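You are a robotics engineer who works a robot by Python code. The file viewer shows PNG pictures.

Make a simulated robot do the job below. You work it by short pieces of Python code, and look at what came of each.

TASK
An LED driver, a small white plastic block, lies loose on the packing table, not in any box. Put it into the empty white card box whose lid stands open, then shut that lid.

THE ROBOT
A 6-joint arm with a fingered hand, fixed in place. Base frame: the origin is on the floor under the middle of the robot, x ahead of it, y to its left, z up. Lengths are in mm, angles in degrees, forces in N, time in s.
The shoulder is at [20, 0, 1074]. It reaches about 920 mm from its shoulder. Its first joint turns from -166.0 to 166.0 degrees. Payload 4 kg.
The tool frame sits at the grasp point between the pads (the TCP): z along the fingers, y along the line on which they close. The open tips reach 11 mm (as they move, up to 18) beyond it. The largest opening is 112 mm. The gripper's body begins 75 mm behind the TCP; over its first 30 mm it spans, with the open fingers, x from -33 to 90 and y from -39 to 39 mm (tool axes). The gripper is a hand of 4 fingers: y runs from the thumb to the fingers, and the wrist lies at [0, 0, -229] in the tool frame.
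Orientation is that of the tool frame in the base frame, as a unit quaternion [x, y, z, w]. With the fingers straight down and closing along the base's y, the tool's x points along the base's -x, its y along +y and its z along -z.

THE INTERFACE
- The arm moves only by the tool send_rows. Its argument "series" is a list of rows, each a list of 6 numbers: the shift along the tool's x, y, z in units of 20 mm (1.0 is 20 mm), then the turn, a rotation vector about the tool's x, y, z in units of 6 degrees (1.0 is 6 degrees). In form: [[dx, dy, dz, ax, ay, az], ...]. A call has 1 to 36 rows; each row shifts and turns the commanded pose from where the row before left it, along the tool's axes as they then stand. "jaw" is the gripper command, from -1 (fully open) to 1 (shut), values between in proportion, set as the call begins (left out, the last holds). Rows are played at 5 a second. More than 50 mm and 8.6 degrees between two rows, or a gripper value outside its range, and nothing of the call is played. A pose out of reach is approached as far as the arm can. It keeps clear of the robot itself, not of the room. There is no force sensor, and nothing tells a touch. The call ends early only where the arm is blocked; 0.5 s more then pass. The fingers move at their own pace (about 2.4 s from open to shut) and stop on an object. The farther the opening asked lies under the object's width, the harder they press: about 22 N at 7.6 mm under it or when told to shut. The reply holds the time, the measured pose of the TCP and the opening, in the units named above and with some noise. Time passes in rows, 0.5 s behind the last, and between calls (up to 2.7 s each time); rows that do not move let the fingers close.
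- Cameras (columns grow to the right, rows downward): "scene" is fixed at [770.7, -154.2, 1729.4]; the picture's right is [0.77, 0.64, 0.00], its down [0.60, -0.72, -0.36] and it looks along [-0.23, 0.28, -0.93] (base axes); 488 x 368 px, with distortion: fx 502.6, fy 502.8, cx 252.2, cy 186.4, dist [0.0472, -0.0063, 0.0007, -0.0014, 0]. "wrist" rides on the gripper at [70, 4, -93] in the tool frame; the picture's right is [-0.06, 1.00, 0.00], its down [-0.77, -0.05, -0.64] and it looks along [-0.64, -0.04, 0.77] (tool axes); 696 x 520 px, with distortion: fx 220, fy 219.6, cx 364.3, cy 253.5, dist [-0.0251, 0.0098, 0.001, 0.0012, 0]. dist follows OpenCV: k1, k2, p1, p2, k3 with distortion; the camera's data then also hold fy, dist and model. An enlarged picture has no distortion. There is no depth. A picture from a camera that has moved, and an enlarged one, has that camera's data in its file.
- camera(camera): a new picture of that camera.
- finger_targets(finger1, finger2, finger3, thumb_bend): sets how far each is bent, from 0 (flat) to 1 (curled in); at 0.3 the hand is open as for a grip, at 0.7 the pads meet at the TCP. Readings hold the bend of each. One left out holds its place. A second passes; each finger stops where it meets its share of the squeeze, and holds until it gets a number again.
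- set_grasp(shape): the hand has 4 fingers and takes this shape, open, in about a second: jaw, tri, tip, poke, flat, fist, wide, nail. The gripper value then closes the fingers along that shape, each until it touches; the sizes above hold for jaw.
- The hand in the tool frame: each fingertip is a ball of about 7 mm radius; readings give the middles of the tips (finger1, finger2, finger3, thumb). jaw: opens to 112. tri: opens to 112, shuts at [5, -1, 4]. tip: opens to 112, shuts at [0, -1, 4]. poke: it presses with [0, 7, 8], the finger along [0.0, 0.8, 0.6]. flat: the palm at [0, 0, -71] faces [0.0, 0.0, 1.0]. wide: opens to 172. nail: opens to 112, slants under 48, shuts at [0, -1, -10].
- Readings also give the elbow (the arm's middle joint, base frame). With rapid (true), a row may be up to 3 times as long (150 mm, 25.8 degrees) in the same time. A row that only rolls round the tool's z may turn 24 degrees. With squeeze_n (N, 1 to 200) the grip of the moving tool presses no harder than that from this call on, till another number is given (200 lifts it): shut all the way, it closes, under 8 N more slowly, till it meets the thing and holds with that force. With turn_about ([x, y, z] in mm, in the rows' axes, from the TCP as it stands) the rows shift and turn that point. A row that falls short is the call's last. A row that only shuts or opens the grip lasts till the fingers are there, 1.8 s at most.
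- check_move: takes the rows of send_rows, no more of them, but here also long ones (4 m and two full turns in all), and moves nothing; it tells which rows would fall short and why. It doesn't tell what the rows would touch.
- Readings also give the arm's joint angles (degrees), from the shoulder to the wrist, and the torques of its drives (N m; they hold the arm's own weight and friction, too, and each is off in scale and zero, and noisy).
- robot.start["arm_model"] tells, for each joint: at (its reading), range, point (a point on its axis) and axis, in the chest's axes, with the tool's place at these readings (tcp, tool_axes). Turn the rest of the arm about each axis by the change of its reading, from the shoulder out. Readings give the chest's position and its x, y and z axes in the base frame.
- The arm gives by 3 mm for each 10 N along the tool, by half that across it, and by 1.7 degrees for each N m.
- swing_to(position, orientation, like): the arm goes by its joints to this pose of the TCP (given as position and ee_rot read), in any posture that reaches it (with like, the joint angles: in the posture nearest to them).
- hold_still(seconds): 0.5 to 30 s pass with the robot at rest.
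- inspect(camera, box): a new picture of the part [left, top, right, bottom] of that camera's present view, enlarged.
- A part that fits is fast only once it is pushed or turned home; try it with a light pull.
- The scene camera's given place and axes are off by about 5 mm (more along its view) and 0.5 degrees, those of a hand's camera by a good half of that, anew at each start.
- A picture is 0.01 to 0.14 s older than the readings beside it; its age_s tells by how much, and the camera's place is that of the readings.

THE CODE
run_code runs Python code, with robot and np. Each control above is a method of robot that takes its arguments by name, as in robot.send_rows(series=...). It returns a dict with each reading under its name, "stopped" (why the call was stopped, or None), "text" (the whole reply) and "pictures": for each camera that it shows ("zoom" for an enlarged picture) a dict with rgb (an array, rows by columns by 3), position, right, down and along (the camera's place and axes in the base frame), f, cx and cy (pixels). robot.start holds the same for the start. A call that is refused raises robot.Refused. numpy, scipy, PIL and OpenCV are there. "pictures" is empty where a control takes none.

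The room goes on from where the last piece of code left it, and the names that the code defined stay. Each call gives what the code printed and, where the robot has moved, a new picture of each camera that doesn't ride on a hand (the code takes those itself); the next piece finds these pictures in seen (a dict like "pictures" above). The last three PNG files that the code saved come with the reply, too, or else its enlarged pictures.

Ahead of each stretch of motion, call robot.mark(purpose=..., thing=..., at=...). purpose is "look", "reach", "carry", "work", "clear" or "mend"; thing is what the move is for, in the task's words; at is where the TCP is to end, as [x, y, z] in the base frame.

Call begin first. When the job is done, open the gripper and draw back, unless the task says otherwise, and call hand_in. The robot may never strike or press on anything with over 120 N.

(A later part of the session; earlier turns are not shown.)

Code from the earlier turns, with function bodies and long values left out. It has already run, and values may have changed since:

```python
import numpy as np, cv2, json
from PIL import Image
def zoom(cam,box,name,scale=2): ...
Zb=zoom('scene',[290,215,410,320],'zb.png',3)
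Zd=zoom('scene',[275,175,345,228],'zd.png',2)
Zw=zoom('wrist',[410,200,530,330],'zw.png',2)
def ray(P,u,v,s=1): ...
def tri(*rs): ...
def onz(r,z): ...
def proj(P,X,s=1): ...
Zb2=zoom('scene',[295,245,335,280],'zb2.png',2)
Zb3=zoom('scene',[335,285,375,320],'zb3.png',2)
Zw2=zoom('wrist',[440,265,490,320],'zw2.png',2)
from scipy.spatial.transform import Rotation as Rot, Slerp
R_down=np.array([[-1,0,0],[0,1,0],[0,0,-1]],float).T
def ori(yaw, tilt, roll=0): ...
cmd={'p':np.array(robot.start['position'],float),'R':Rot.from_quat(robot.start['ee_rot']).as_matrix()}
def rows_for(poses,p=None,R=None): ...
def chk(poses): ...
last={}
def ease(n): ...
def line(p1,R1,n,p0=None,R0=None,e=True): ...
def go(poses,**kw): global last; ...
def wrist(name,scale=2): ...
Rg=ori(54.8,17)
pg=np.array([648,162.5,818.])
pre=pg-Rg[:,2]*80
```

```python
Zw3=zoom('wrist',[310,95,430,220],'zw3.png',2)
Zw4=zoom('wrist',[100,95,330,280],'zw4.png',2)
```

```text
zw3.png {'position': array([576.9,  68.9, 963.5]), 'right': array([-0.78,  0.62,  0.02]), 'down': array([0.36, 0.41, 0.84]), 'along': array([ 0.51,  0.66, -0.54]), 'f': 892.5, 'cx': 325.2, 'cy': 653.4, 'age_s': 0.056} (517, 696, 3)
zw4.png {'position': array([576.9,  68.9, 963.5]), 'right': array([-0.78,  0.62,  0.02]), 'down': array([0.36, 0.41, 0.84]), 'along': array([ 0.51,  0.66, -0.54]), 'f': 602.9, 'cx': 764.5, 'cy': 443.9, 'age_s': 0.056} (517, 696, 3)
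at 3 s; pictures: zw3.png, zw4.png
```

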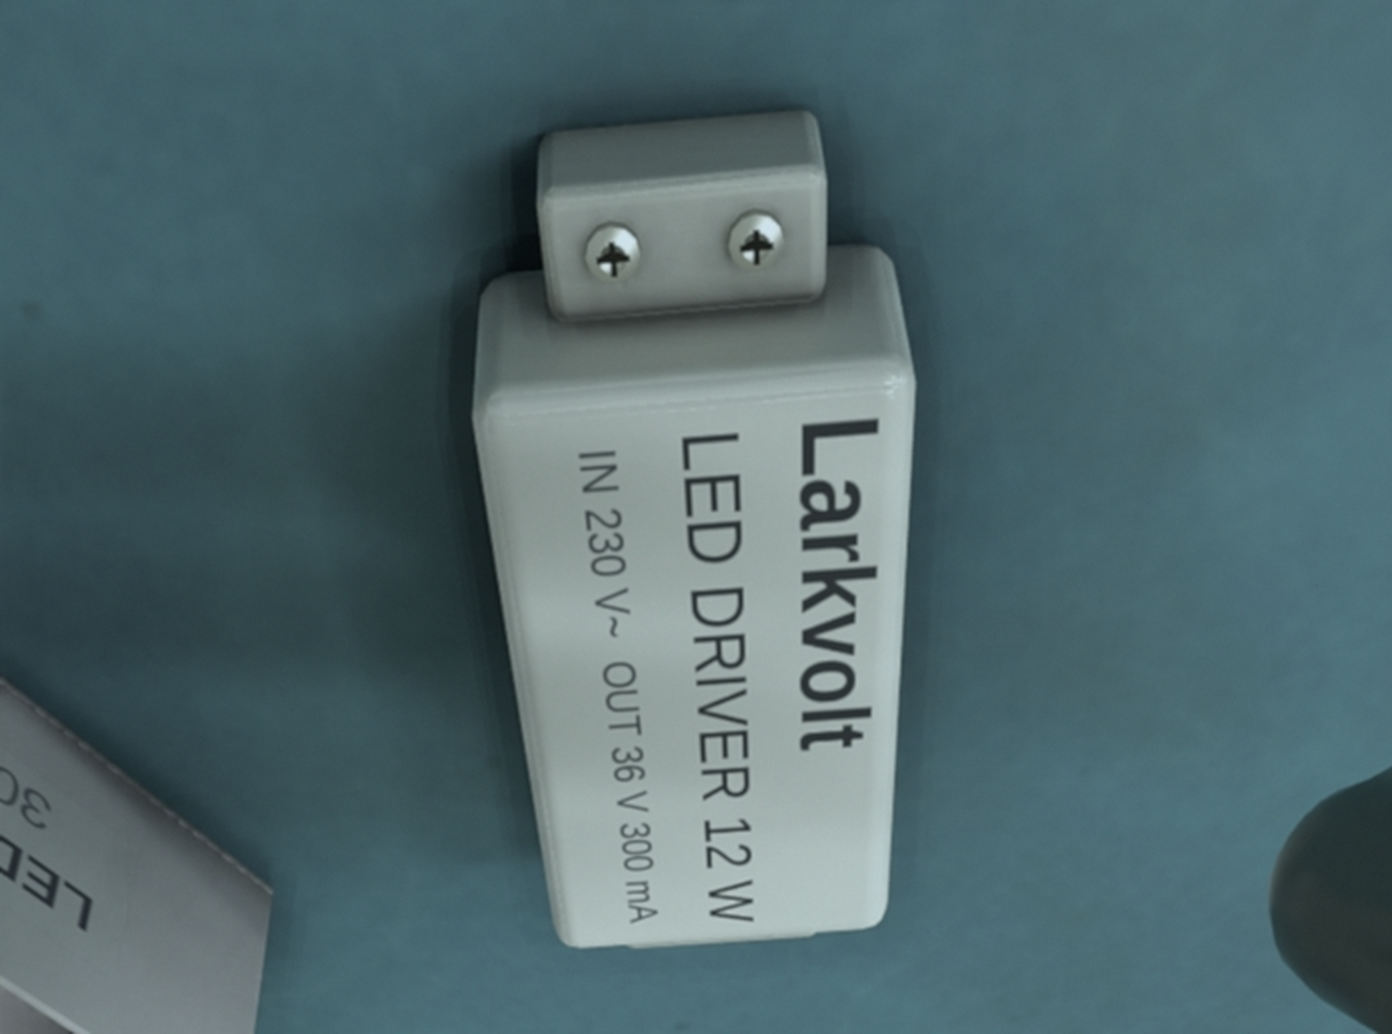

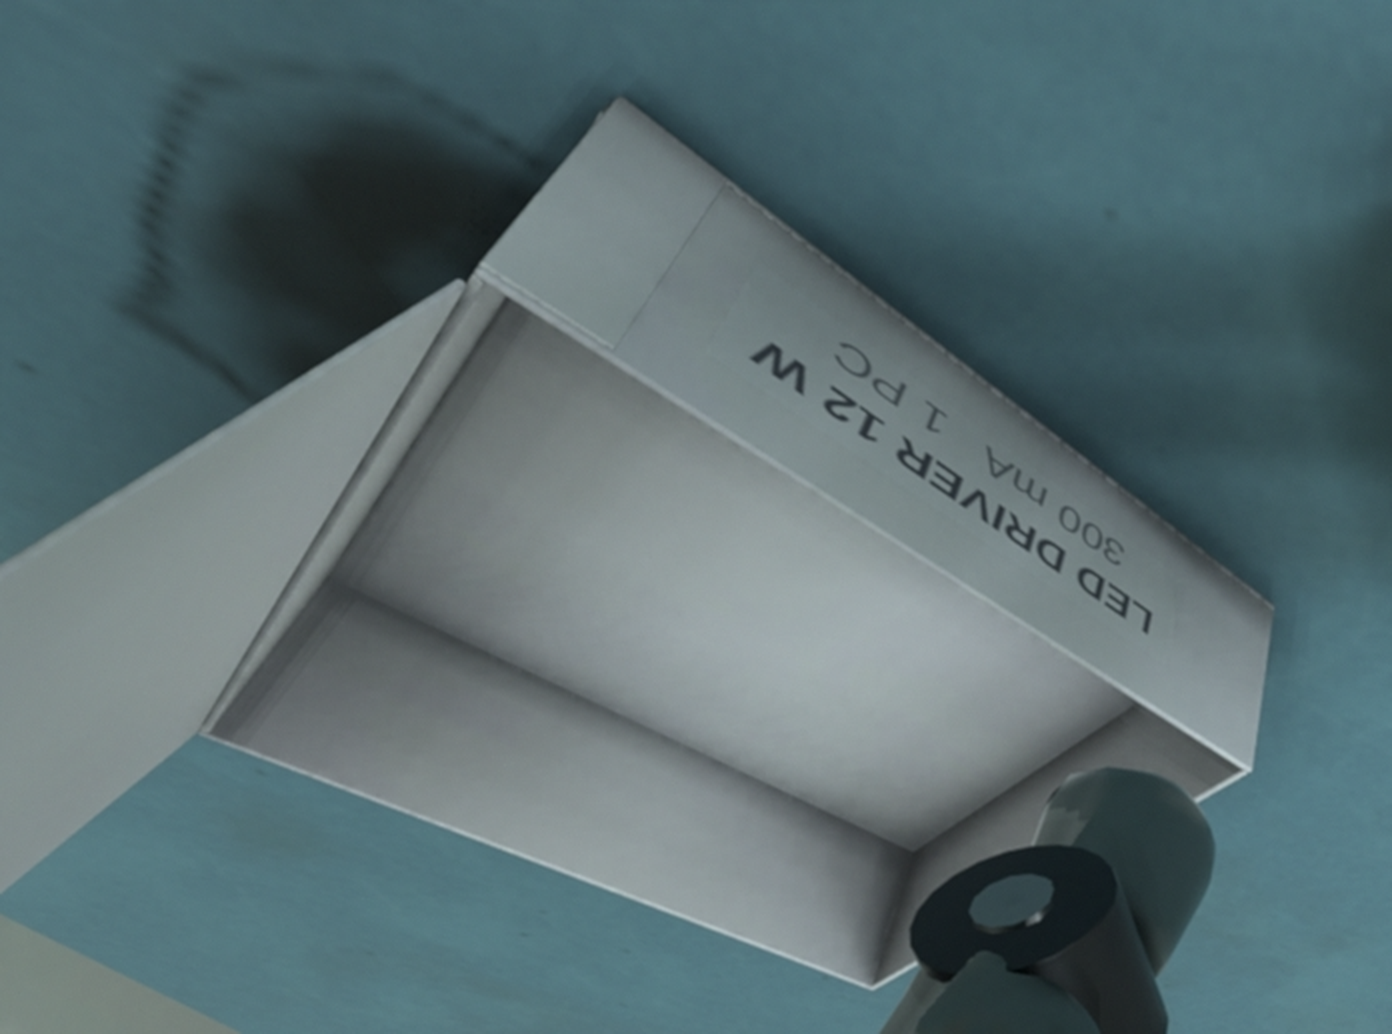

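```python
from scipy.optimize import least_squares
obs={
'scrA':[(Zd,(228,494),2,'s'),(Zw3,(613,258),2,'w')],
'scrB':[(Zd,(204,414),2,'s'),(Zw3,(756,245),2,'w')],
'Ltop':[(Zd,(260,311),2,'s'),(Zw3,(878,419),2,'w')],
'Wend':[(Zd,(684,287),2,'s'),(Zw3,(753,921),2,'w')],
'Aend':[(Zd,(703,379),2,'s'),(Zw3,(629,923),2,'w')],
'Ibot':[(Zd,(319,478),2,'s'),(Zw3,(580,455),2,'w')],
'FN':[(Zb,(636,51),3,'s'),(Zw4,(1252,770),2,'w')],
'FF':[(Zb,(1199,503),3,'s'),(Zw4,(873,990),2,'w')],
'FFin':[(Zb,(1140,545),3,'s'),(Zw4,(912,851),2,'w')],
'botN':[(Zb2,(200,474),2,'s'),(Zw4,(620,96),2,'w'),(Zw,(533,225),2,'w')],
'hN':[(Zb2,(238,378),2,'s'),(Zw4,(480,263),2,'w'),(Zw,(572,299),2,'w')],
'stain':[(Zb,(487,1018),3,'s'),(Zw4,(124,308),2,'w'),(Zw,(383,446),2,'w')],
'lidN':[(Zb2,(237,275),2,'s'),(Zw2,(644,156),2,'w')],
'lidF':[(Zb3,(647,489),2,'s'),(Zw2,(394,883),2,'w')],
'botF':[(Zb3,(458,571),2,'s'),(Zw2,(227,25),2,'w')],
'flapRootN':[(Zb2,(275,294),2,'s'),(Zw2,(646,178),2,'w')],
'flapRootF':[(Zb3,(619,453),2,'s'),(Zw2,(407,867),2,'w')],
'flapTipN':[(Zb2,(410,224),2,'s'),(Zw2,(751,216),2,'w')],
'flapTipF':[(Zb3,(662,285),2,'s'),(Zw2,(522,855),2,'w')],
}
for k,o in obs.items(): print(k,*tri(*[ray(P,*uv,s) for P,uv,s,_ in o]))
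def corr(P,e):
    C=np.array([P['right'],P['down'],P['along']],float).T
    C2=C@Rot.from_rotvec(e[3:],degrees=True).as_matrix()
    Q=dict(P); Q['position']=np.array(P['position'])+C@e[:3]; Q['right'],Q['down'],Q['along']=C2.T
    return Q
def bundle(obs):
    keys=list(obs)
    X0=np.array([tri(*[ray(P,*uv,s) for P,uv,s,_ in obs[k]])[0] for k in keys])
    def res(x):
        es,ew=x[:6],x[6:12]; X=x[12:].reshape(-1,3); r=[]
        for k,Xk in zip(keys,X):
            for P,uv,s,c in obs[k]:
                o,d=ray(corr(P,es if c=='s' else ew),*uv,s)
                r+=list(np.cross(Xk-o,d)/(0.6 if k!='stain' else 1.5))
        r+=list(es/np.array([4,4,7,.4,.4,.4]))+list(ew/np.array([2,2,3,.25,.25,.25]))
        D=dict(zip(keys,X))
        for a,b in [('FN','FF'),('FN','hN'),('botN','botF'),('botN','stain'),('Ltop','Wend'),('Ibot','Aend'),('Ltop','Ibot'),('lidN','lidF')]:
            r.append((D[a][2]-D[b][2])/0.7)
        return np.array(r)
    s=least_squares(res,np.r_[np.zeros(12),X0.ravel()])
    cov=np.linalg.inv(s.jac.T@s.jac); sd=np.sqrt(np.diag(cov))
    print('cost',s.cost,'es',s.x[:6],'ew',s.x[6:12])
    D=dict(zip(keys,s.x[12:].reshape(-1,3)))
    for i,k in enumerate(keys): print(k,D[k],sd[12+3*i:15+3*i])
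    return s.x[:6],s.x[6:12],D
es,ew,D=bundle(obs)
```

```text
scrA [630.28 135.75 790.65] [0.9, 0.9]
scrB [619.85 143.77 788.86] [1.2, 1.2]
Ltop [617.69 157.79 801.02] [2.1, 2.1]
Wend [661.7  196.7  808.07] [2.8, 2.8]
Aend [672.38 186.92 809.03] [2.4, 2.4]
Ibot [640.3  142.14 803.5 ] [1.3, 1.3]
FN [717.98 169.76 827.73] [1.8, 1.8]
FF [839.17 164.58 831.15] [1.6, 1.6]
FFin [838.36 164.07 794.25] [1.0, 1.0]
botN [712.71  59.67 792.83] [3.0, 3.6, 5.1]
hN [712.6   59.32 831.23] [2.7, 3.3, 4.9]
stain [796.97  26.19 793.91] [2.7, 3.5, 5.1]
lidN [715.64  41.34 940.15] [3.4, 3.4]
lidF [832.98  37.54 942.17] [3.6, 3.6]
botF [836.42  57.32 794.23] [3.9, 3.9]
flapRootN [718.69  42.08 940.23] [3.5, 3.5]
flapRootF [829.94  38.41 942.15] [3.7, 3.7]
flapTipN [723.2   52.58 941.76] [3.7, 3.7]
flapTipF [825.16  49.72 944.41] [3.8, 3.8]
cost 3.5647910591974705 es [-0.47 -1.9   1.41  0.08 -0.18 -0.12] ew [-1.83  0.88  3.79  0.17 -0.25 -0.06]
scrA [628.18 129.98 808.45] [1.56 2.26 3.8 ]
scrB [618.41 136.89 808.33] [1.5  2.38 4.01]
Ltop [616.47 150.88 817.35] [1.47 2.26 3.13]
Wend [659.12 191.36 817.21] [1.71 2.56 3.12]
Aend [669.45 182.21 817.56] [1.78 2.5  3.1 ]
Ibot [637.8  137.06 817.5 ] [1.59 2.18 3.12]
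FN [713.87 166.52 834.02] [2.02 2.31 2.81]
FF [834.13 163.06 834.21] [2.8  2.5  2.82]
FFin [832.98 162.14 798.99] [2.81 2.54 3.09]
botN [710.32  57.8  796.18] [2.04 1.9  3.14]
hN [710.12  57.63 833.92] [1.96 1.86 2.83]
stain [793.9   24.83 796.17] [2.73 2.2  3.18]
lidN [712.32  38.31 941.89] [1.96 1.76 2.83]
lidF [829.36  35.12 942.04] [2.72 2.03 2.87]
botF [832.16  54.21 796.2 ] [2.78 2.22 3.23]
flapRootN [715.44  39.14 941.64] [1.98 1.75 2.83]
flapRootF [826.23  35.91 942.3 ] [2.73 2.04 3.  ]
flapTipN [719.97  49.6  943.  ] [2.01 1.78 2.83]
flapTipF [821.52  47.15 944.52] [2.69 2.05 2.98]
at 3 s; pictures: none, as the robot has not moved
```

```python
from PIL import ImageDraw
Zw5=robot.inspect(camera='wrist',box=[260,165,500,300]); rd=Zw5; Zw5=Zw5['pictures']['zoom']
im=Image.fromarray(Zw5['rgb']).resize((1392,1034),Image.LANCZOS); dr=ImageDraw.Draw(im)
Rm=Rot.from_quat(last['ee_rot']).as_matrix()
tips=(Rm@np.array(last['fingertips']).T).T+last['position']
for P,col in ((Zw5,'red'),(corr(Zw5,ew),'yellow')):
    for t in tips:
        u,v=proj(P,t,2); r=7*P['f']*2/((t-P['position'])@P['along'])
        dr.ellipse([u-r,v-r,u+r,v+r],outline=col)
im.save('chk.png')
Zc=corr(Zw3,ew); Zdc=corr(Zd,es)
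c=[onz(ray(Zc,*a,2),815.5) for a in [(472,402),(916,372),(887,926),(560,950)]]
print(np.array(c),np.mean(c,0))
c=[onz(ray(Zdc,*a,2),816.5) for a in [(228,299),(668,187),(750,425),(305,545)]]
print(np.array(c),np.mean(c,0))
```

```text
[[642.67 128.72 815.5 ]
 [612.28 150.38 815.5 ]
 [648.62 203.08 815.5 ]
 [679.55 182.13 815.5 ]] [645.78 166.08 815.5 ]
[[611.8  149.8  816.5 ]
 [648.53 202.1  816.5 ]
 [678.3  181.31 816.5 ]
 [642.04 128.46 816.5 ]] [645.17 165.42 816.5 ]
at 3 s; pictures: chk.png
```

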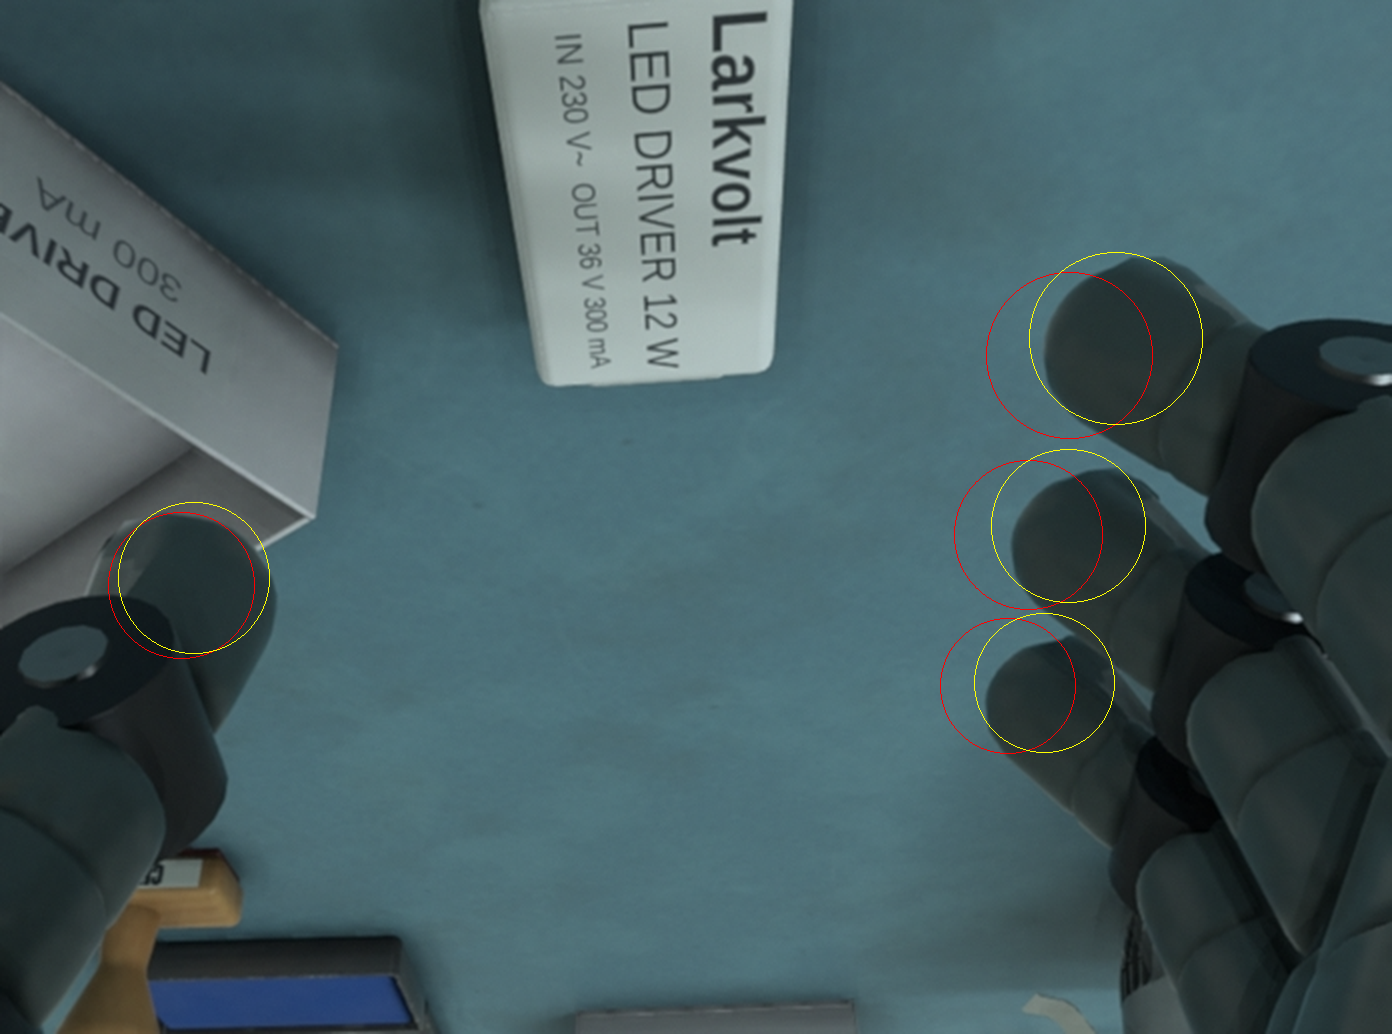

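```python
pg=np.array([645.6,163.8,814.3])
robot.mark(purpose='reach',thing='LED driver',at=[float(x) for x in pg])
go(line(pg,Rg,7))
W2=wrist('w2.png')
```

```text
clock: 5.0
position: [645.6, 165.2, 815.4]
ee_rot: [-0.455, 0.878, 0.071, 0.13]
finger_gap: 67.5
shape: jaw
bend: [0.46, 0.46, 0.46, 0.46]
fingertips: [[18.6, 40.1, 3.5], [-0.3, 39.6, 4.1], [-19.3, 40.3, 3.9], [0.1, -41.0, 2.4]]
joint angles: [-8.7, 62.3, 0.0, 73.3, -14.6, 31.8, -127.0]
joint torques: [0.03, -29.8, 0.45, -5.84, -0.26, -0.28, 0.02]
elbow: [378.6, 53.9, 1221.2]
joints allow a turn about the tool's z of: [300.0, -40.0]
chest position: [0.7, -0.8, 1073.8]
chest axes: [[1.0, 0.0, 0.0], [0.0, 1.0, 0.0], [0.0, 0.0, 1.0]]
err [0.  1.4 1.1] [0.24 0.28 0.04]
tips [[603.12 174.62 806.86]
 [614.06 189.23 811.82]
 [623.95 204.42 817.58]
 [679.46 142.1  812.81]]
at 5 s; pictures: scene, w2.png
```

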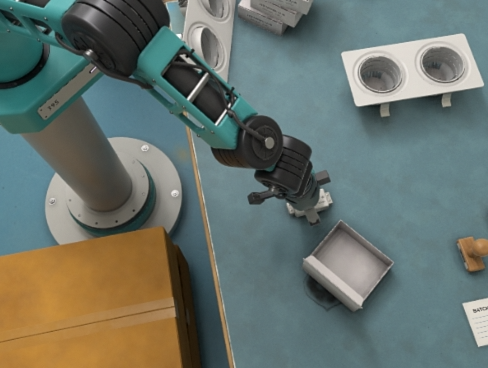

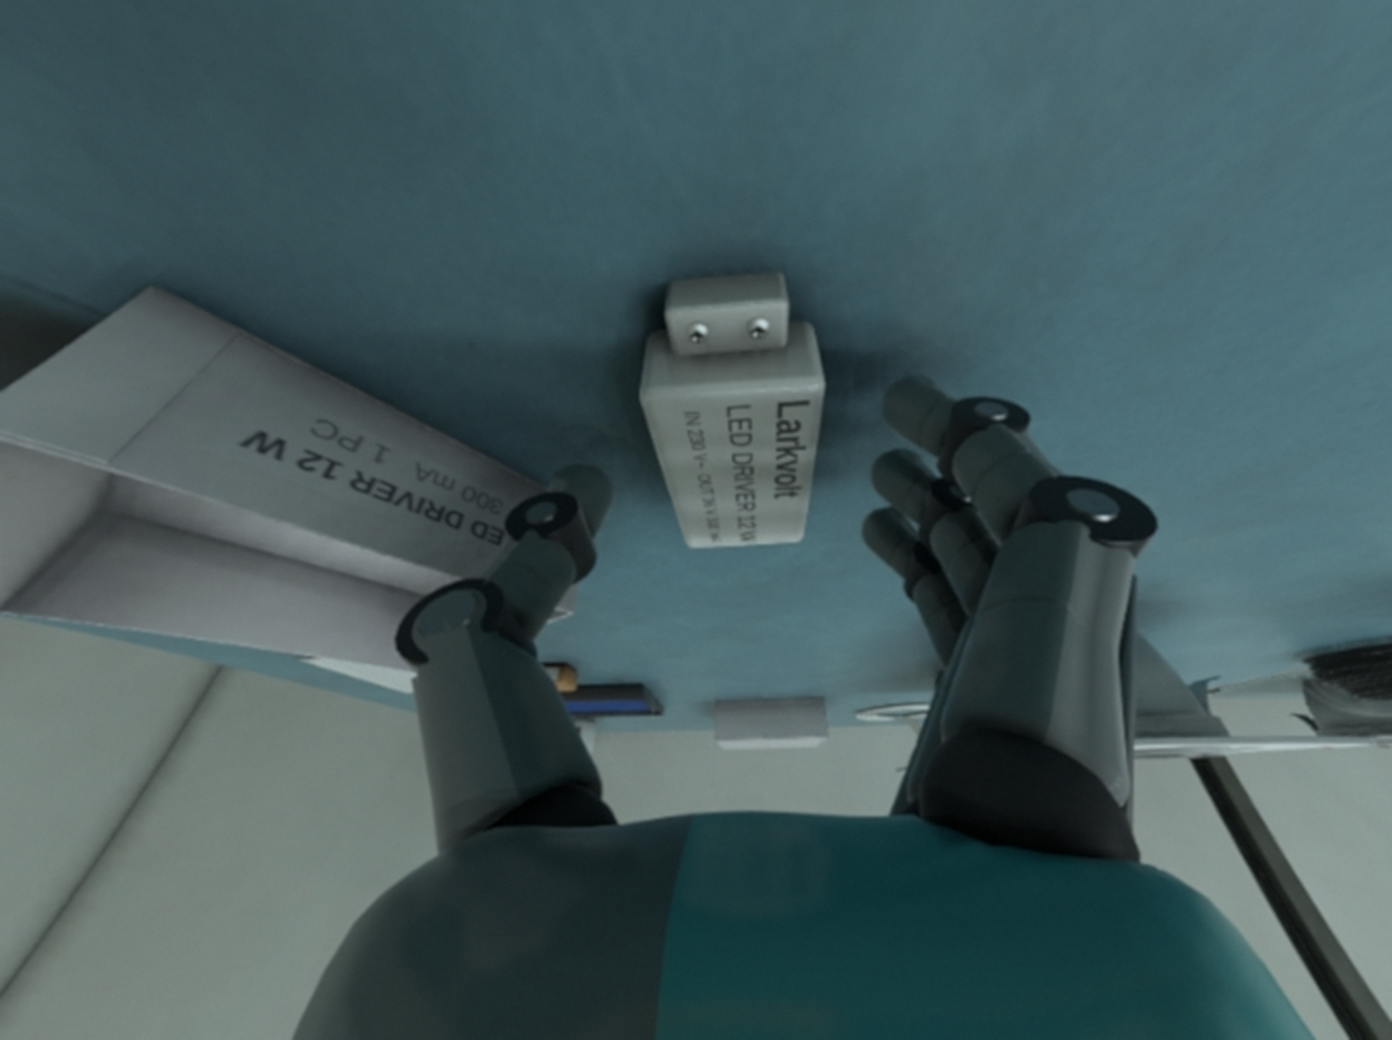

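```python
Zw6=zoom('wrist',[290,125,450,285],'zw6.png',2)
Zw7=zoom('wrist',[0,130,300,350],'zw7.png',2)
```

```text
zw6.png {'position': array([587.4,  89.4, 883.7]), 'right': array([-0.78,  0.63,  0.02]), 'down': array([0.36, 0.41, 0.84]), 'along': array([ 0.51,  0.66, -0.54]), 'f': 702.3, 'cx': 330.1, 'cy': 416.1, 'age_s': 0.03} (517, 696, 3)
zw7.png {'position': array([587.4,  89.4, 883.7]), 'right': array([-0.78,  0.63,  0.02]), 'down': array([0.36, 0.41, 0.84]), 'along': array([ 0.51,  0.66, -0.54]), 'f': 506.7, 'cx': 842.0, 'cy': 291.2, 'age_s': 0.03} (517, 696, 3)
at 5 s; pictures: zw6.png, zw7.png
```

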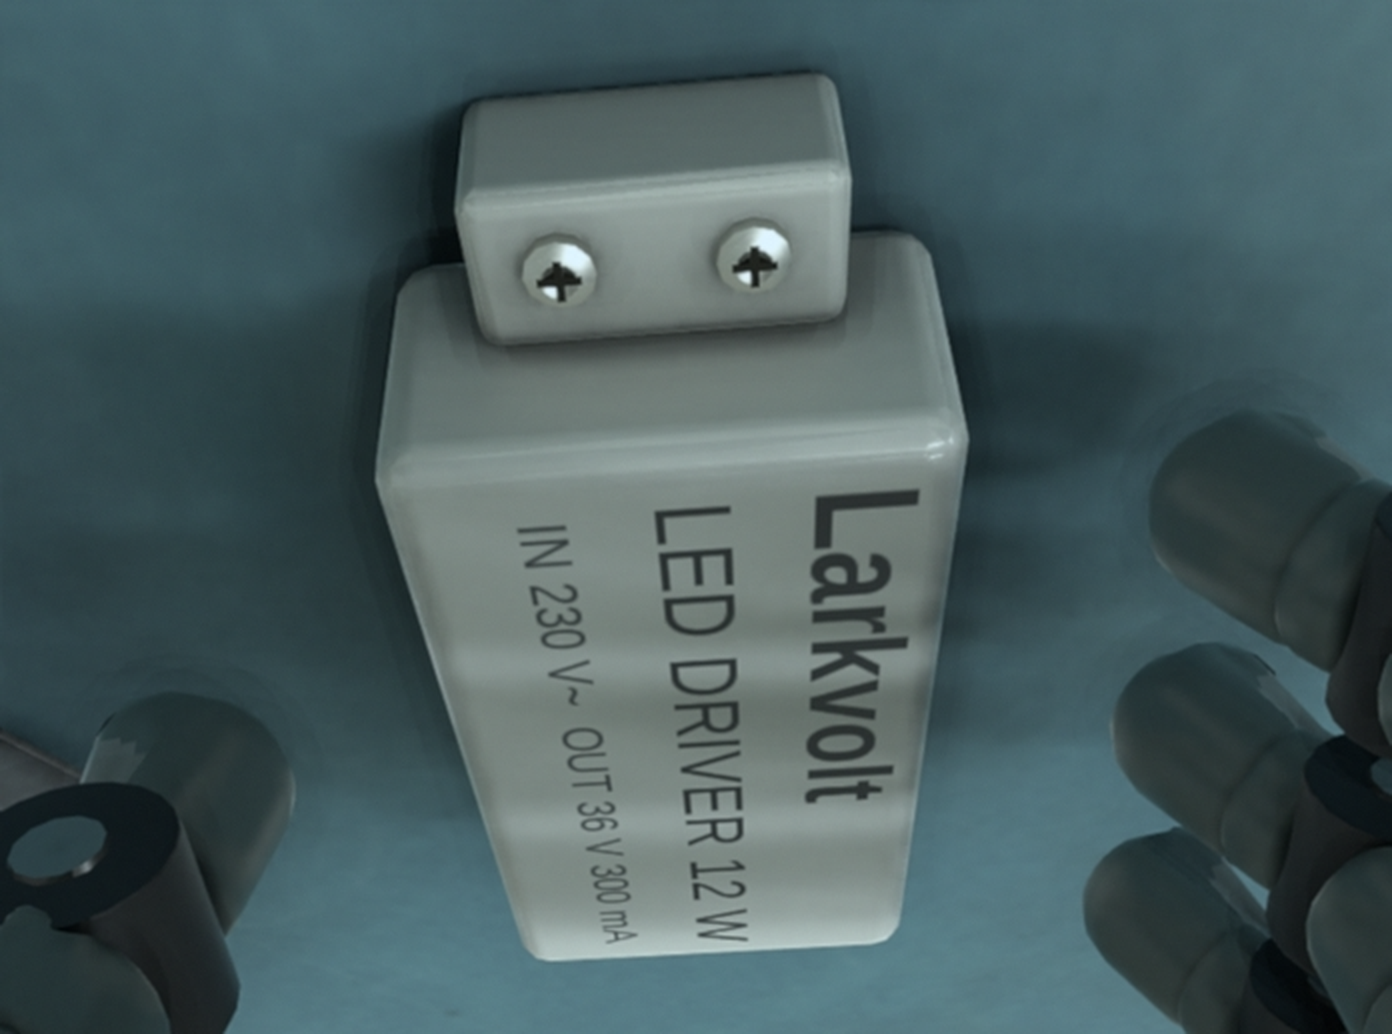

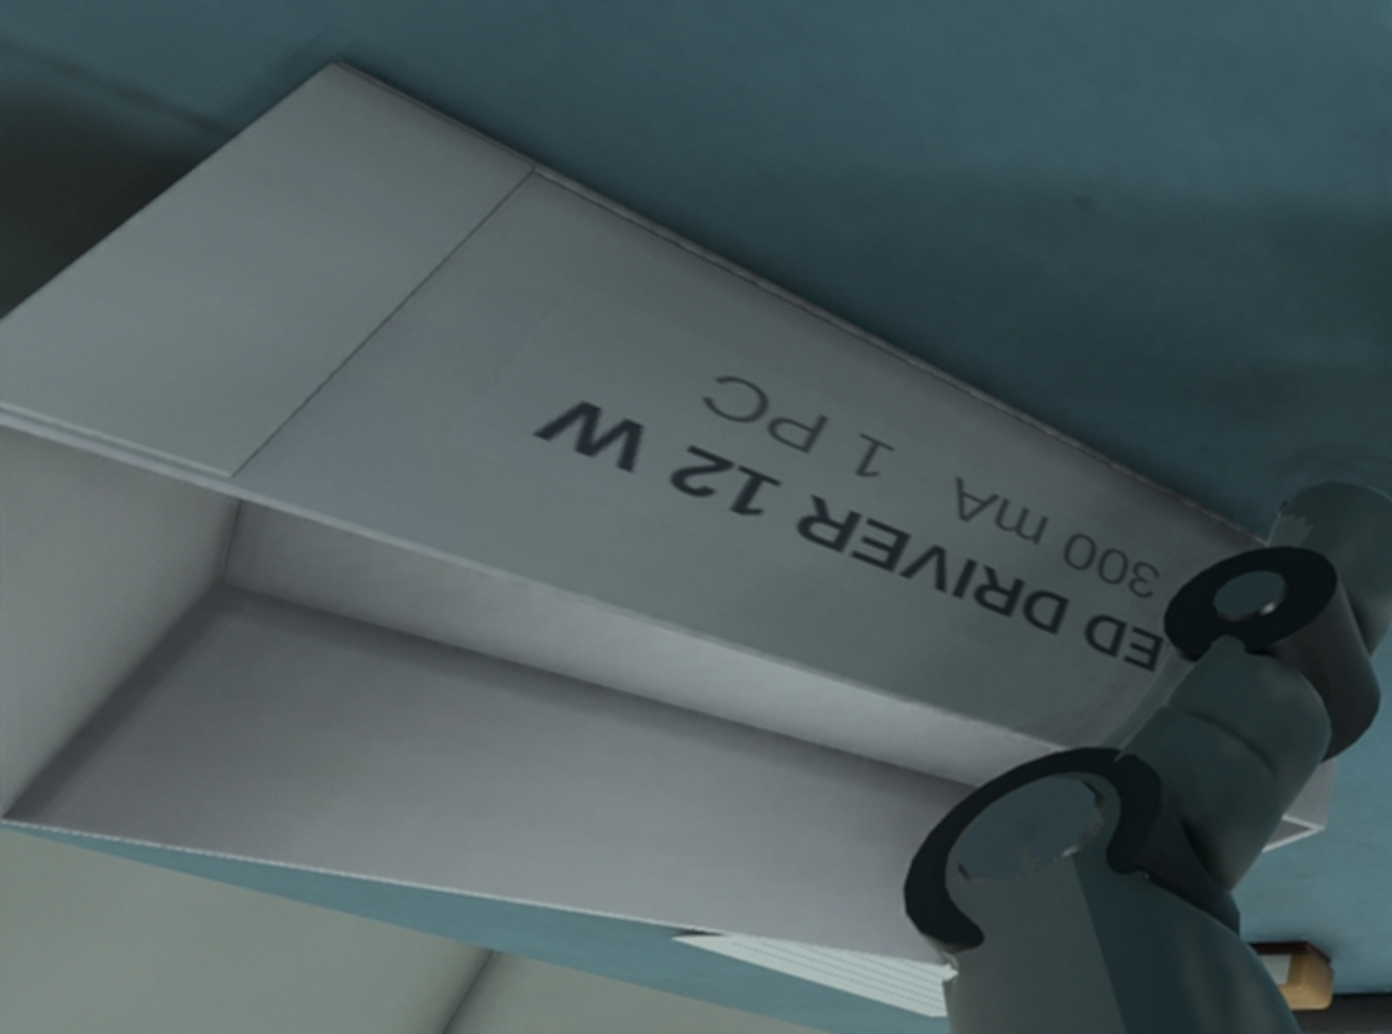

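```python
for k,uv in {'scrA':(559,281),'scrB':(755,266),'Ltop':(918,490),'Wend':(748,940),'Aend':(605,944),'Ibot':(518,531)}.items(): obs[k].append((Zw6,uv,2,'w'))
obs['botN'].append((Zw7,(338,60),2,'w')); obs['FN'].append((Zw7,(1325,829),2,'w'))
obs['seamB']=[(Zw4,(727,184),2,'w'),(Zw7,(537,167),2,'w')]
obs['seamT']=[(Zw4,(612,349),2,'w'),(Zw7,(232,476),2,'w')]
es,ew,D=bundle(obs)
```

```text
cost 7.0042665172271805 es [-0.59 -1.56 -0.7   0.14 -0.14 -0.03] ew [-0.58  1.3   4.41  0.34 -0.33 -0.02]
scrA [628.03 131.48 806.24] [1.26 1.73 2.72]
scrB [618.19 138.55 805.95] [1.22 1.79 2.84]
Ltop [616.22 152.47 815.57] [1.18 1.7  2.36]
Wend [659.19 193.14 815.44] [1.3  1.88 2.35]
Aend [669.6  183.83 815.91] [1.34 1.86 2.34]
Ibot [637.75 138.48 815.79] [1.25 1.69 2.35]
FN [714.19 167.81 832.69] [1.5  1.88 2.32]
FF [834.9  164.15 832.89] [1.97 2.18 2.39]
FFin [833.73 163.21 797.48] [2.01 2.22 2.61]
botN [710.39  58.44 794.37] [1.51 1.72 2.47]
hN [710.27  58.38 832.65] [1.46 1.72 2.39]
stain [794.3   25.35 794.41] [2.11 2.1  2.56]
lidN [712.57  39.05 940.47] [1.5  1.65 2.49]
lidF [829.93  35.7  940.46] [2.03 1.95 2.5 ]
botF [832.61  54.88 794.23] [2.02 2.07 2.56]
flapRootN [715.61  39.8  940.49] [1.53 1.65 2.54]
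flapRootF [826.89  36.55 940.48] [2.03 1.96 2.6 ]
flapTipN [720.19  50.29 941.81] [1.53 1.67 2.53]
flapTipF [822.18  47.83 942.72] [2.   1.95 2.59]
seamB [711.77  70.98 793.77] [2.27 1.79 2.9 ]
seamT [711.39  70.86 831.84] [2.03 1.8  2.47]
at 5 s; pictures: none, as the robot has not moved
```

```python
pg=np.array([645.4,164.5,811.3])
robot.mark(purpose='reach',thing='LED driver',at=[float(x) for x in pg])
go([(pg,Rg)]*5,jaw=0.6,squeeze_n=12)
W3=wrist('w3.png')
```

```text
clock: 6.5
position: [645.3, 164.3, 812.1]
ee_rot: [-0.455, 0.878, 0.07, 0.131]
finger_gap: 32.4
shape: jaw
bend: [0.59, 0.59, 0.59, 0.57]
fingertips: [[18.5, 22.2, 5.2], [-0.2, 21.6, 4.4], [-18.8, 22.5, 4.8], [-0.1, -26.0, 2.6]]
joint angles: [-8.6, 62.7, 0.0, 73.2, -14.6, 31.5, -127.1]
joint torques: [-0.33, -29.04, 0.0, -5.52, -0.2, 0.0, 0.08]
elbow: [378.1, 53.8, 1220.4]
joints allow a turn about the tool's z of: [300.0, -40.0]
chest position: [0.7, -0.8, 1073.8]
chest axes: [[1.0, 0.0, 0.0], [0.0, 1.0, 0.0], [0.0, 0.0, 1.0]]
err [-0.1 -0.2  0.8] [0.19 0.13 0.02]
tips [[617.82 163.91 801.78]
 [628.49 177.97 808.03]
 [638.08 193.1  813.12]
 [667.04 150.03 809.55]]
at 6 s; pictures: scene, w3.png
```

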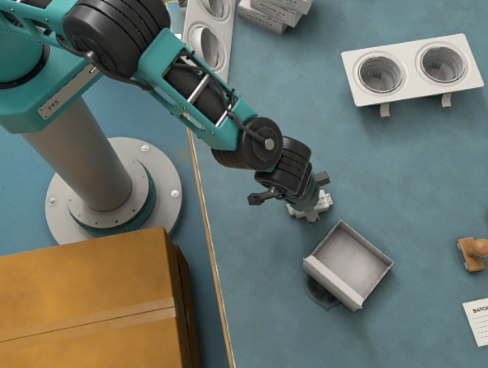

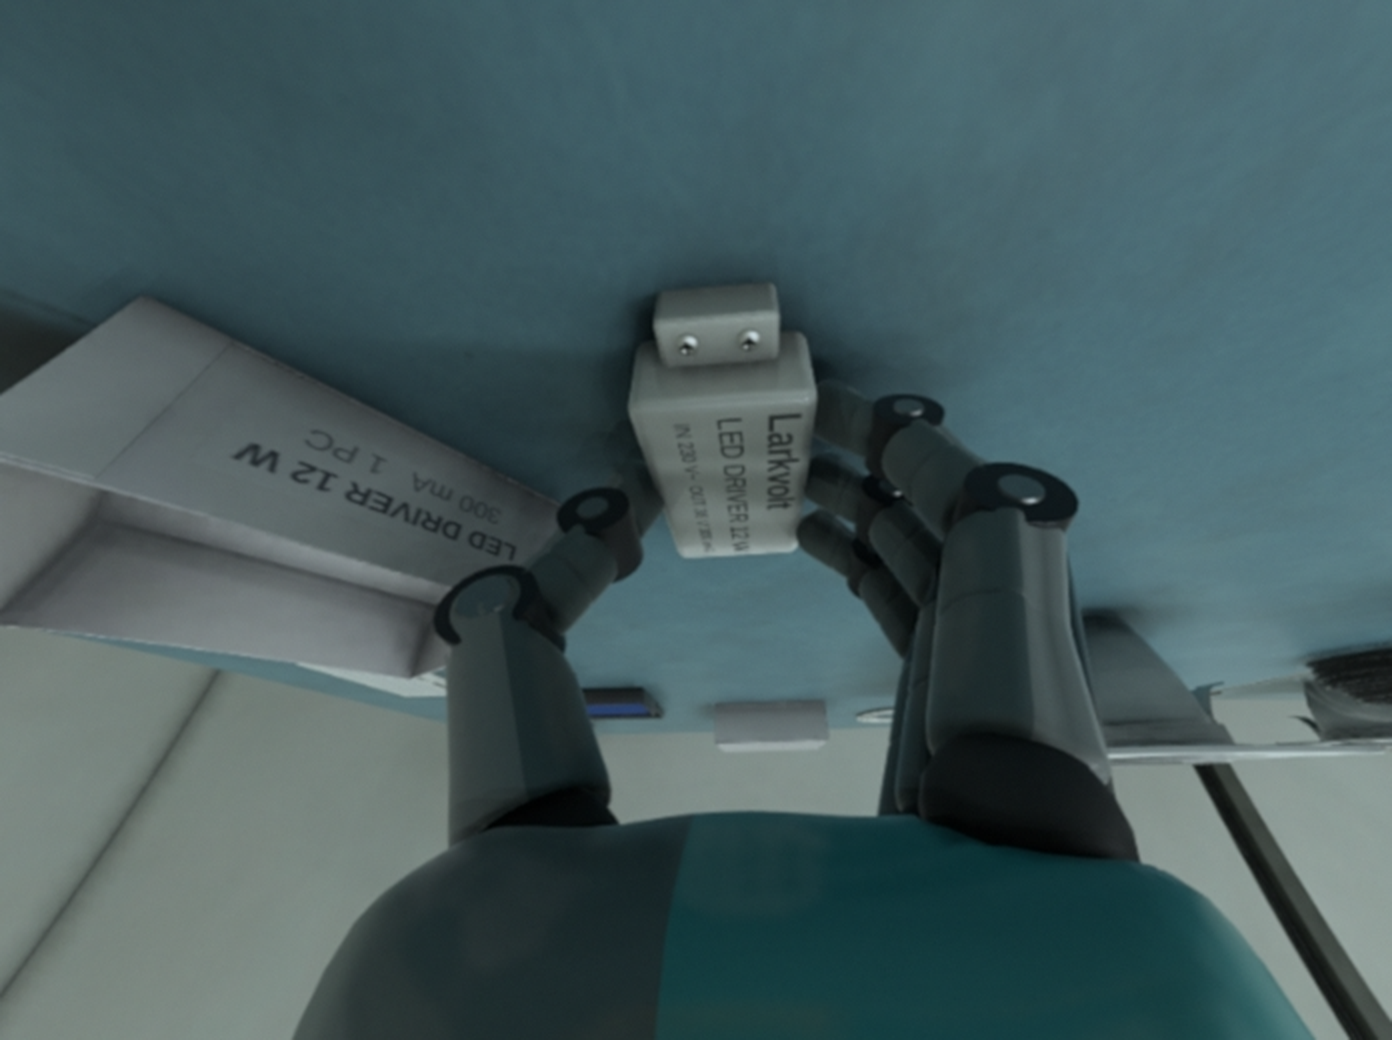

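```python
def to_tool(P,r):
    Rm=Rot.from_quat(r['ee_rot']).as_matrix(); Q=dict(P)
    Q['position']=Rm.T@(np.array(P['position'])-r['position'])
    for k in ('right','down','along'): Q[k]=Rm.T@P[k]
    return Q
WT=to_tool(corr(W3,ew),last)
def onx(r,x):
    o,d=r; return o+d*(x-o[0])/d[0]
for k,(uv,x) in {'thumb DIP c':((592,507),8),'thumb DIP out':((557,515),8),'thumb PIP c':((483,603),9),'thumb PIP out':((433,620),9),'thumb base out':((448,830),9),'f1 DIP c':((908,407),27),'f1 DIP out':((944,412),27),'f1 PIP c':((1021,489),28),'f1 PIP out':((1079,500),28),'f1 base':((1135,840),28)}.items():
    print('grip',k,onx(ray(WT,*uv,2),x))
for k,(uv,x) in {'thumb DIP c':((541,513),8),'thumb DIP out':((505,522),8),'thumb PIP c':((447,617),9),'thumb PIP out':((395,640),9),'f1 DIP c':((990,409),27),'f1 DIP out':((1030,415),27),'f1 PIP c':((1094,504),28),'f1 PIP out':((1158,520),28)}.items():
    print('67',k,onx(ray(WT,*uv,2),x))
```

```text
grip thumb DIP c [  8.   -32.22 -16.67]
grip thumb DIP out [  8.   -39.42 -18.81]
grip thumb PIP c [  9.   -44.76 -43.03]
grip thumb PIP out [  9.   -52.11 -46.26]
grip thumb base out [  9.   -34.28 -75.93]
grip f1 DIP c [ 27.    32.59 -15.37]
grip f1 DIP out [ 27.    38.24 -18.04]
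grip f1 PIP c [ 28.    39.34 -42.65]
grip f1 PIP out [ 28.    45.41 -45.55]
grip f1 base [ 28.    27.49 -81.94]
67 thumb DIP c [  8.   -43.32 -17.84]
67 thumb DIP out [  8.   -50.48 -20.27]
67 thumb PIP c [  9.   -49.9  -45.74]
67 thumb PIP out [  9.   -56.59 -49.99]
67 f1 DIP c [ 27.    46.57 -17.85]
67 f1 DIP out [ 27.    52.19 -20.8 ]
67 f1 PIP c [ 28.    46.75 -46.5 ]
67 f1 PIP out [ 28.    52.24 -50.05]
at 6 s; pictures: none, as the robot has not moved
```

```python
from scipy.interpolate import CubicSpline, PchipInterpolator
def path(way,n,e=True):
    # way: list of (pos,(yaw,tilt,roll)); smooth, paced by arc length
    P=np.array([np.r_[w[0],w[1]] for w in way],float)
    d=np.r_[0,np.cumsum(np.linalg.norm(np.diff(P[:,:3],axis=0),axis=1)+1.0*np.linalg.norm(np.diff(P[:,3:],axis=0),axis=1))]
    f=PchipInterpolator(d/d[-1],P)
    s=ease(n) if e else np.arange(1,n+1)/n
    return [(f(k)[:3],ori(*f(k)[3:])) for k in s]
way=[(pg,(54.8,17,0)),((646,164,838),(52,17,0)),((662,152,866),(36,17,0)),((715,122,874),(10,17,0)),((755,113,868),(-1,17,0)),((768,112,856),(-1.7,17,0))]
ps=path(way,15)
rw=np.array(rows_for(ps)); print(np.linalg.norm(rw[:,:3],axis=1).max()*20,np.linalg.norm(rw[:,3:],axis=1).max()*6)
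chk(ps+[((768,112,813),ori(-1.7,17))])
if np.linalg.norm(rw[:,3:],axis=1).max()*6<8.5:
    robot.mark(purpose='carry',thing='LED driver',at=[768,112,856])
    go(ps)
    W4=wrist('w4.png')
```

```text
18.584413647098565 8.003714763532674
every row is in reach
fingertips at the last pose, as now bent (base frame): [[751.0, 135.0, 803.0], [770.0, 134.0, 809.0], [788.0, 134.0, 814.0], [768.0, 86.0, 811.0]]
clock: 10.0
position: [765.8, 110.6, 856.8]
ee_rot: [0.016, 0.989, -0.001, 0.147]
finger_gap: 31.8
shape: jaw
bend: [0.59, 0.59, 0.6, 0.57]
fingertips: [[19.8, 20.8, 4.9], [-0.2, 21.6, 4.4], [-18.7, 21.5, 4.6], [-0.1, -26.0, 2.6]]
joint angles: [-10.2, 78.9, 0.0, 25.3, 6.7, 59.1, -84.2]
joint torques: [-0.37, -33.8, 0.4, -7.42, -0.07, -0.3, 0.04]
elbow: [403.8, 73.4, 1111.3]
joints allow a turn about the tool's z of: [260.0, -80.0]
chest position: [0.7, -0.8, 1073.8]
chest axes: [[1.0, 0.0, 0.0], [0.0, 1.0, 0.0], [0.0, 0.0, 1.0]]
err [-2.2 -1.4  0.8] [ 0.16  0.09 -0.13]
tips [[748.95 131.98 846.41]
 [767.96 132.15 852.71]
 [785.71 131.47 857.9 ]
 [765.82  84.59 854.27]]
at 10 s; pictures: scene, w4.png
```

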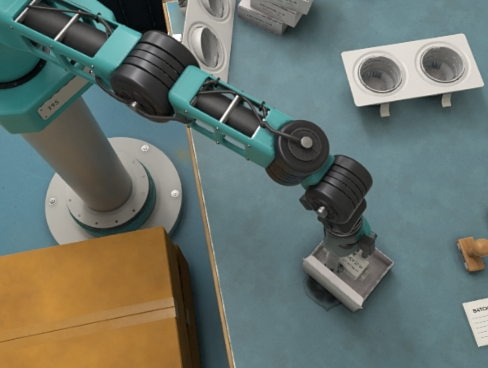

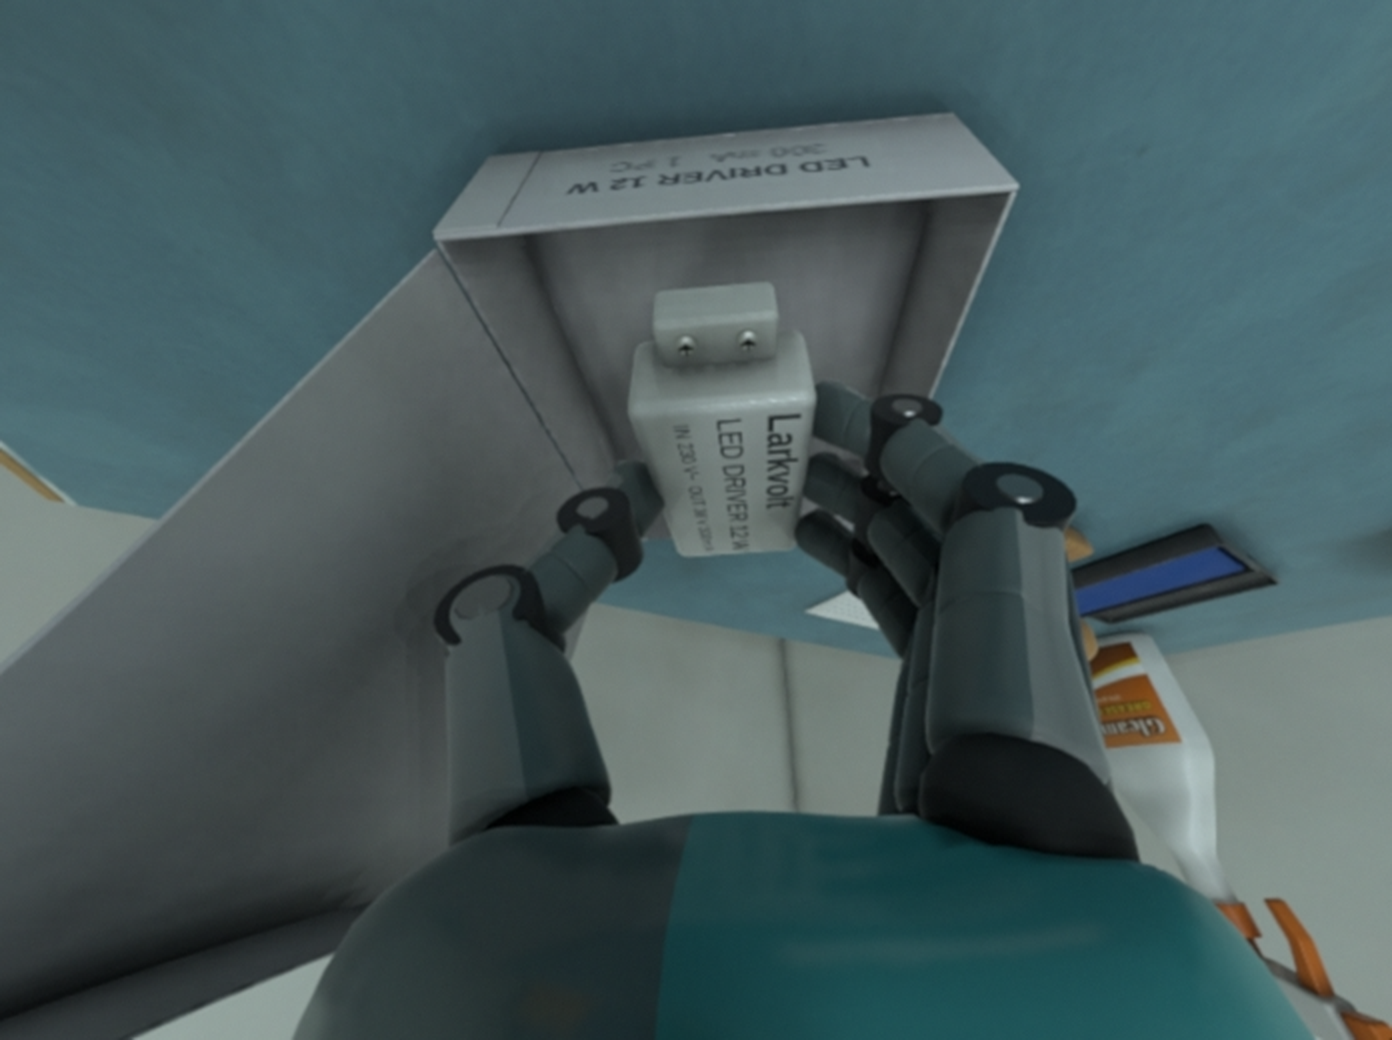

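```python
Zw8=zoom('wrist',[200,40,530,200],'zw8.png',2)
W4c=corr(W4,ew)
print(onz(ray(W4c,433,235,2),832.6),onz(ray(W4c,1019,186,2),832.6),onz(ray(W4c,490,157,2),794.3),onz(ray(W4c,952,113,2),794.3))
Zs1=zoom('scene',[290,190,410,320],'zs1.png',3)
```

```text
zw8.png {'position': array([673.8, 117.9, 924.6]), 'right': array([0.09, 1.  , 0.02]), 'down': array([ 0.54, -0.07,  0.84]), 'along': array([ 0.83, -0.07, -0.55]), 'f': 456.0, 'cx': 347.9, 'cy': 540.4, 'age_s': 0.041} (517, 696, 3)
[712.77  57.94 832.6 ] [716.39 167.31 832.6 ] [712.51  57.98 794.3 ] [715.81 166.66 794.3 ]
zs1.png {'position': array([ 770.7, -154.2, 1729.4]), 'right': array([0.77, 0.64, 0.  ]), 'down': array([ 0.6 , -0.72, -0.36]), 'along': array([-0.23,  0.28, -0.93]), 'f': 1445.5, 'cx': -36.5, 'cy': -10.2, 'age_s': 0.048} (372, 488, 3)
at 10 s; pictures: zw8.png, zs1.png
```

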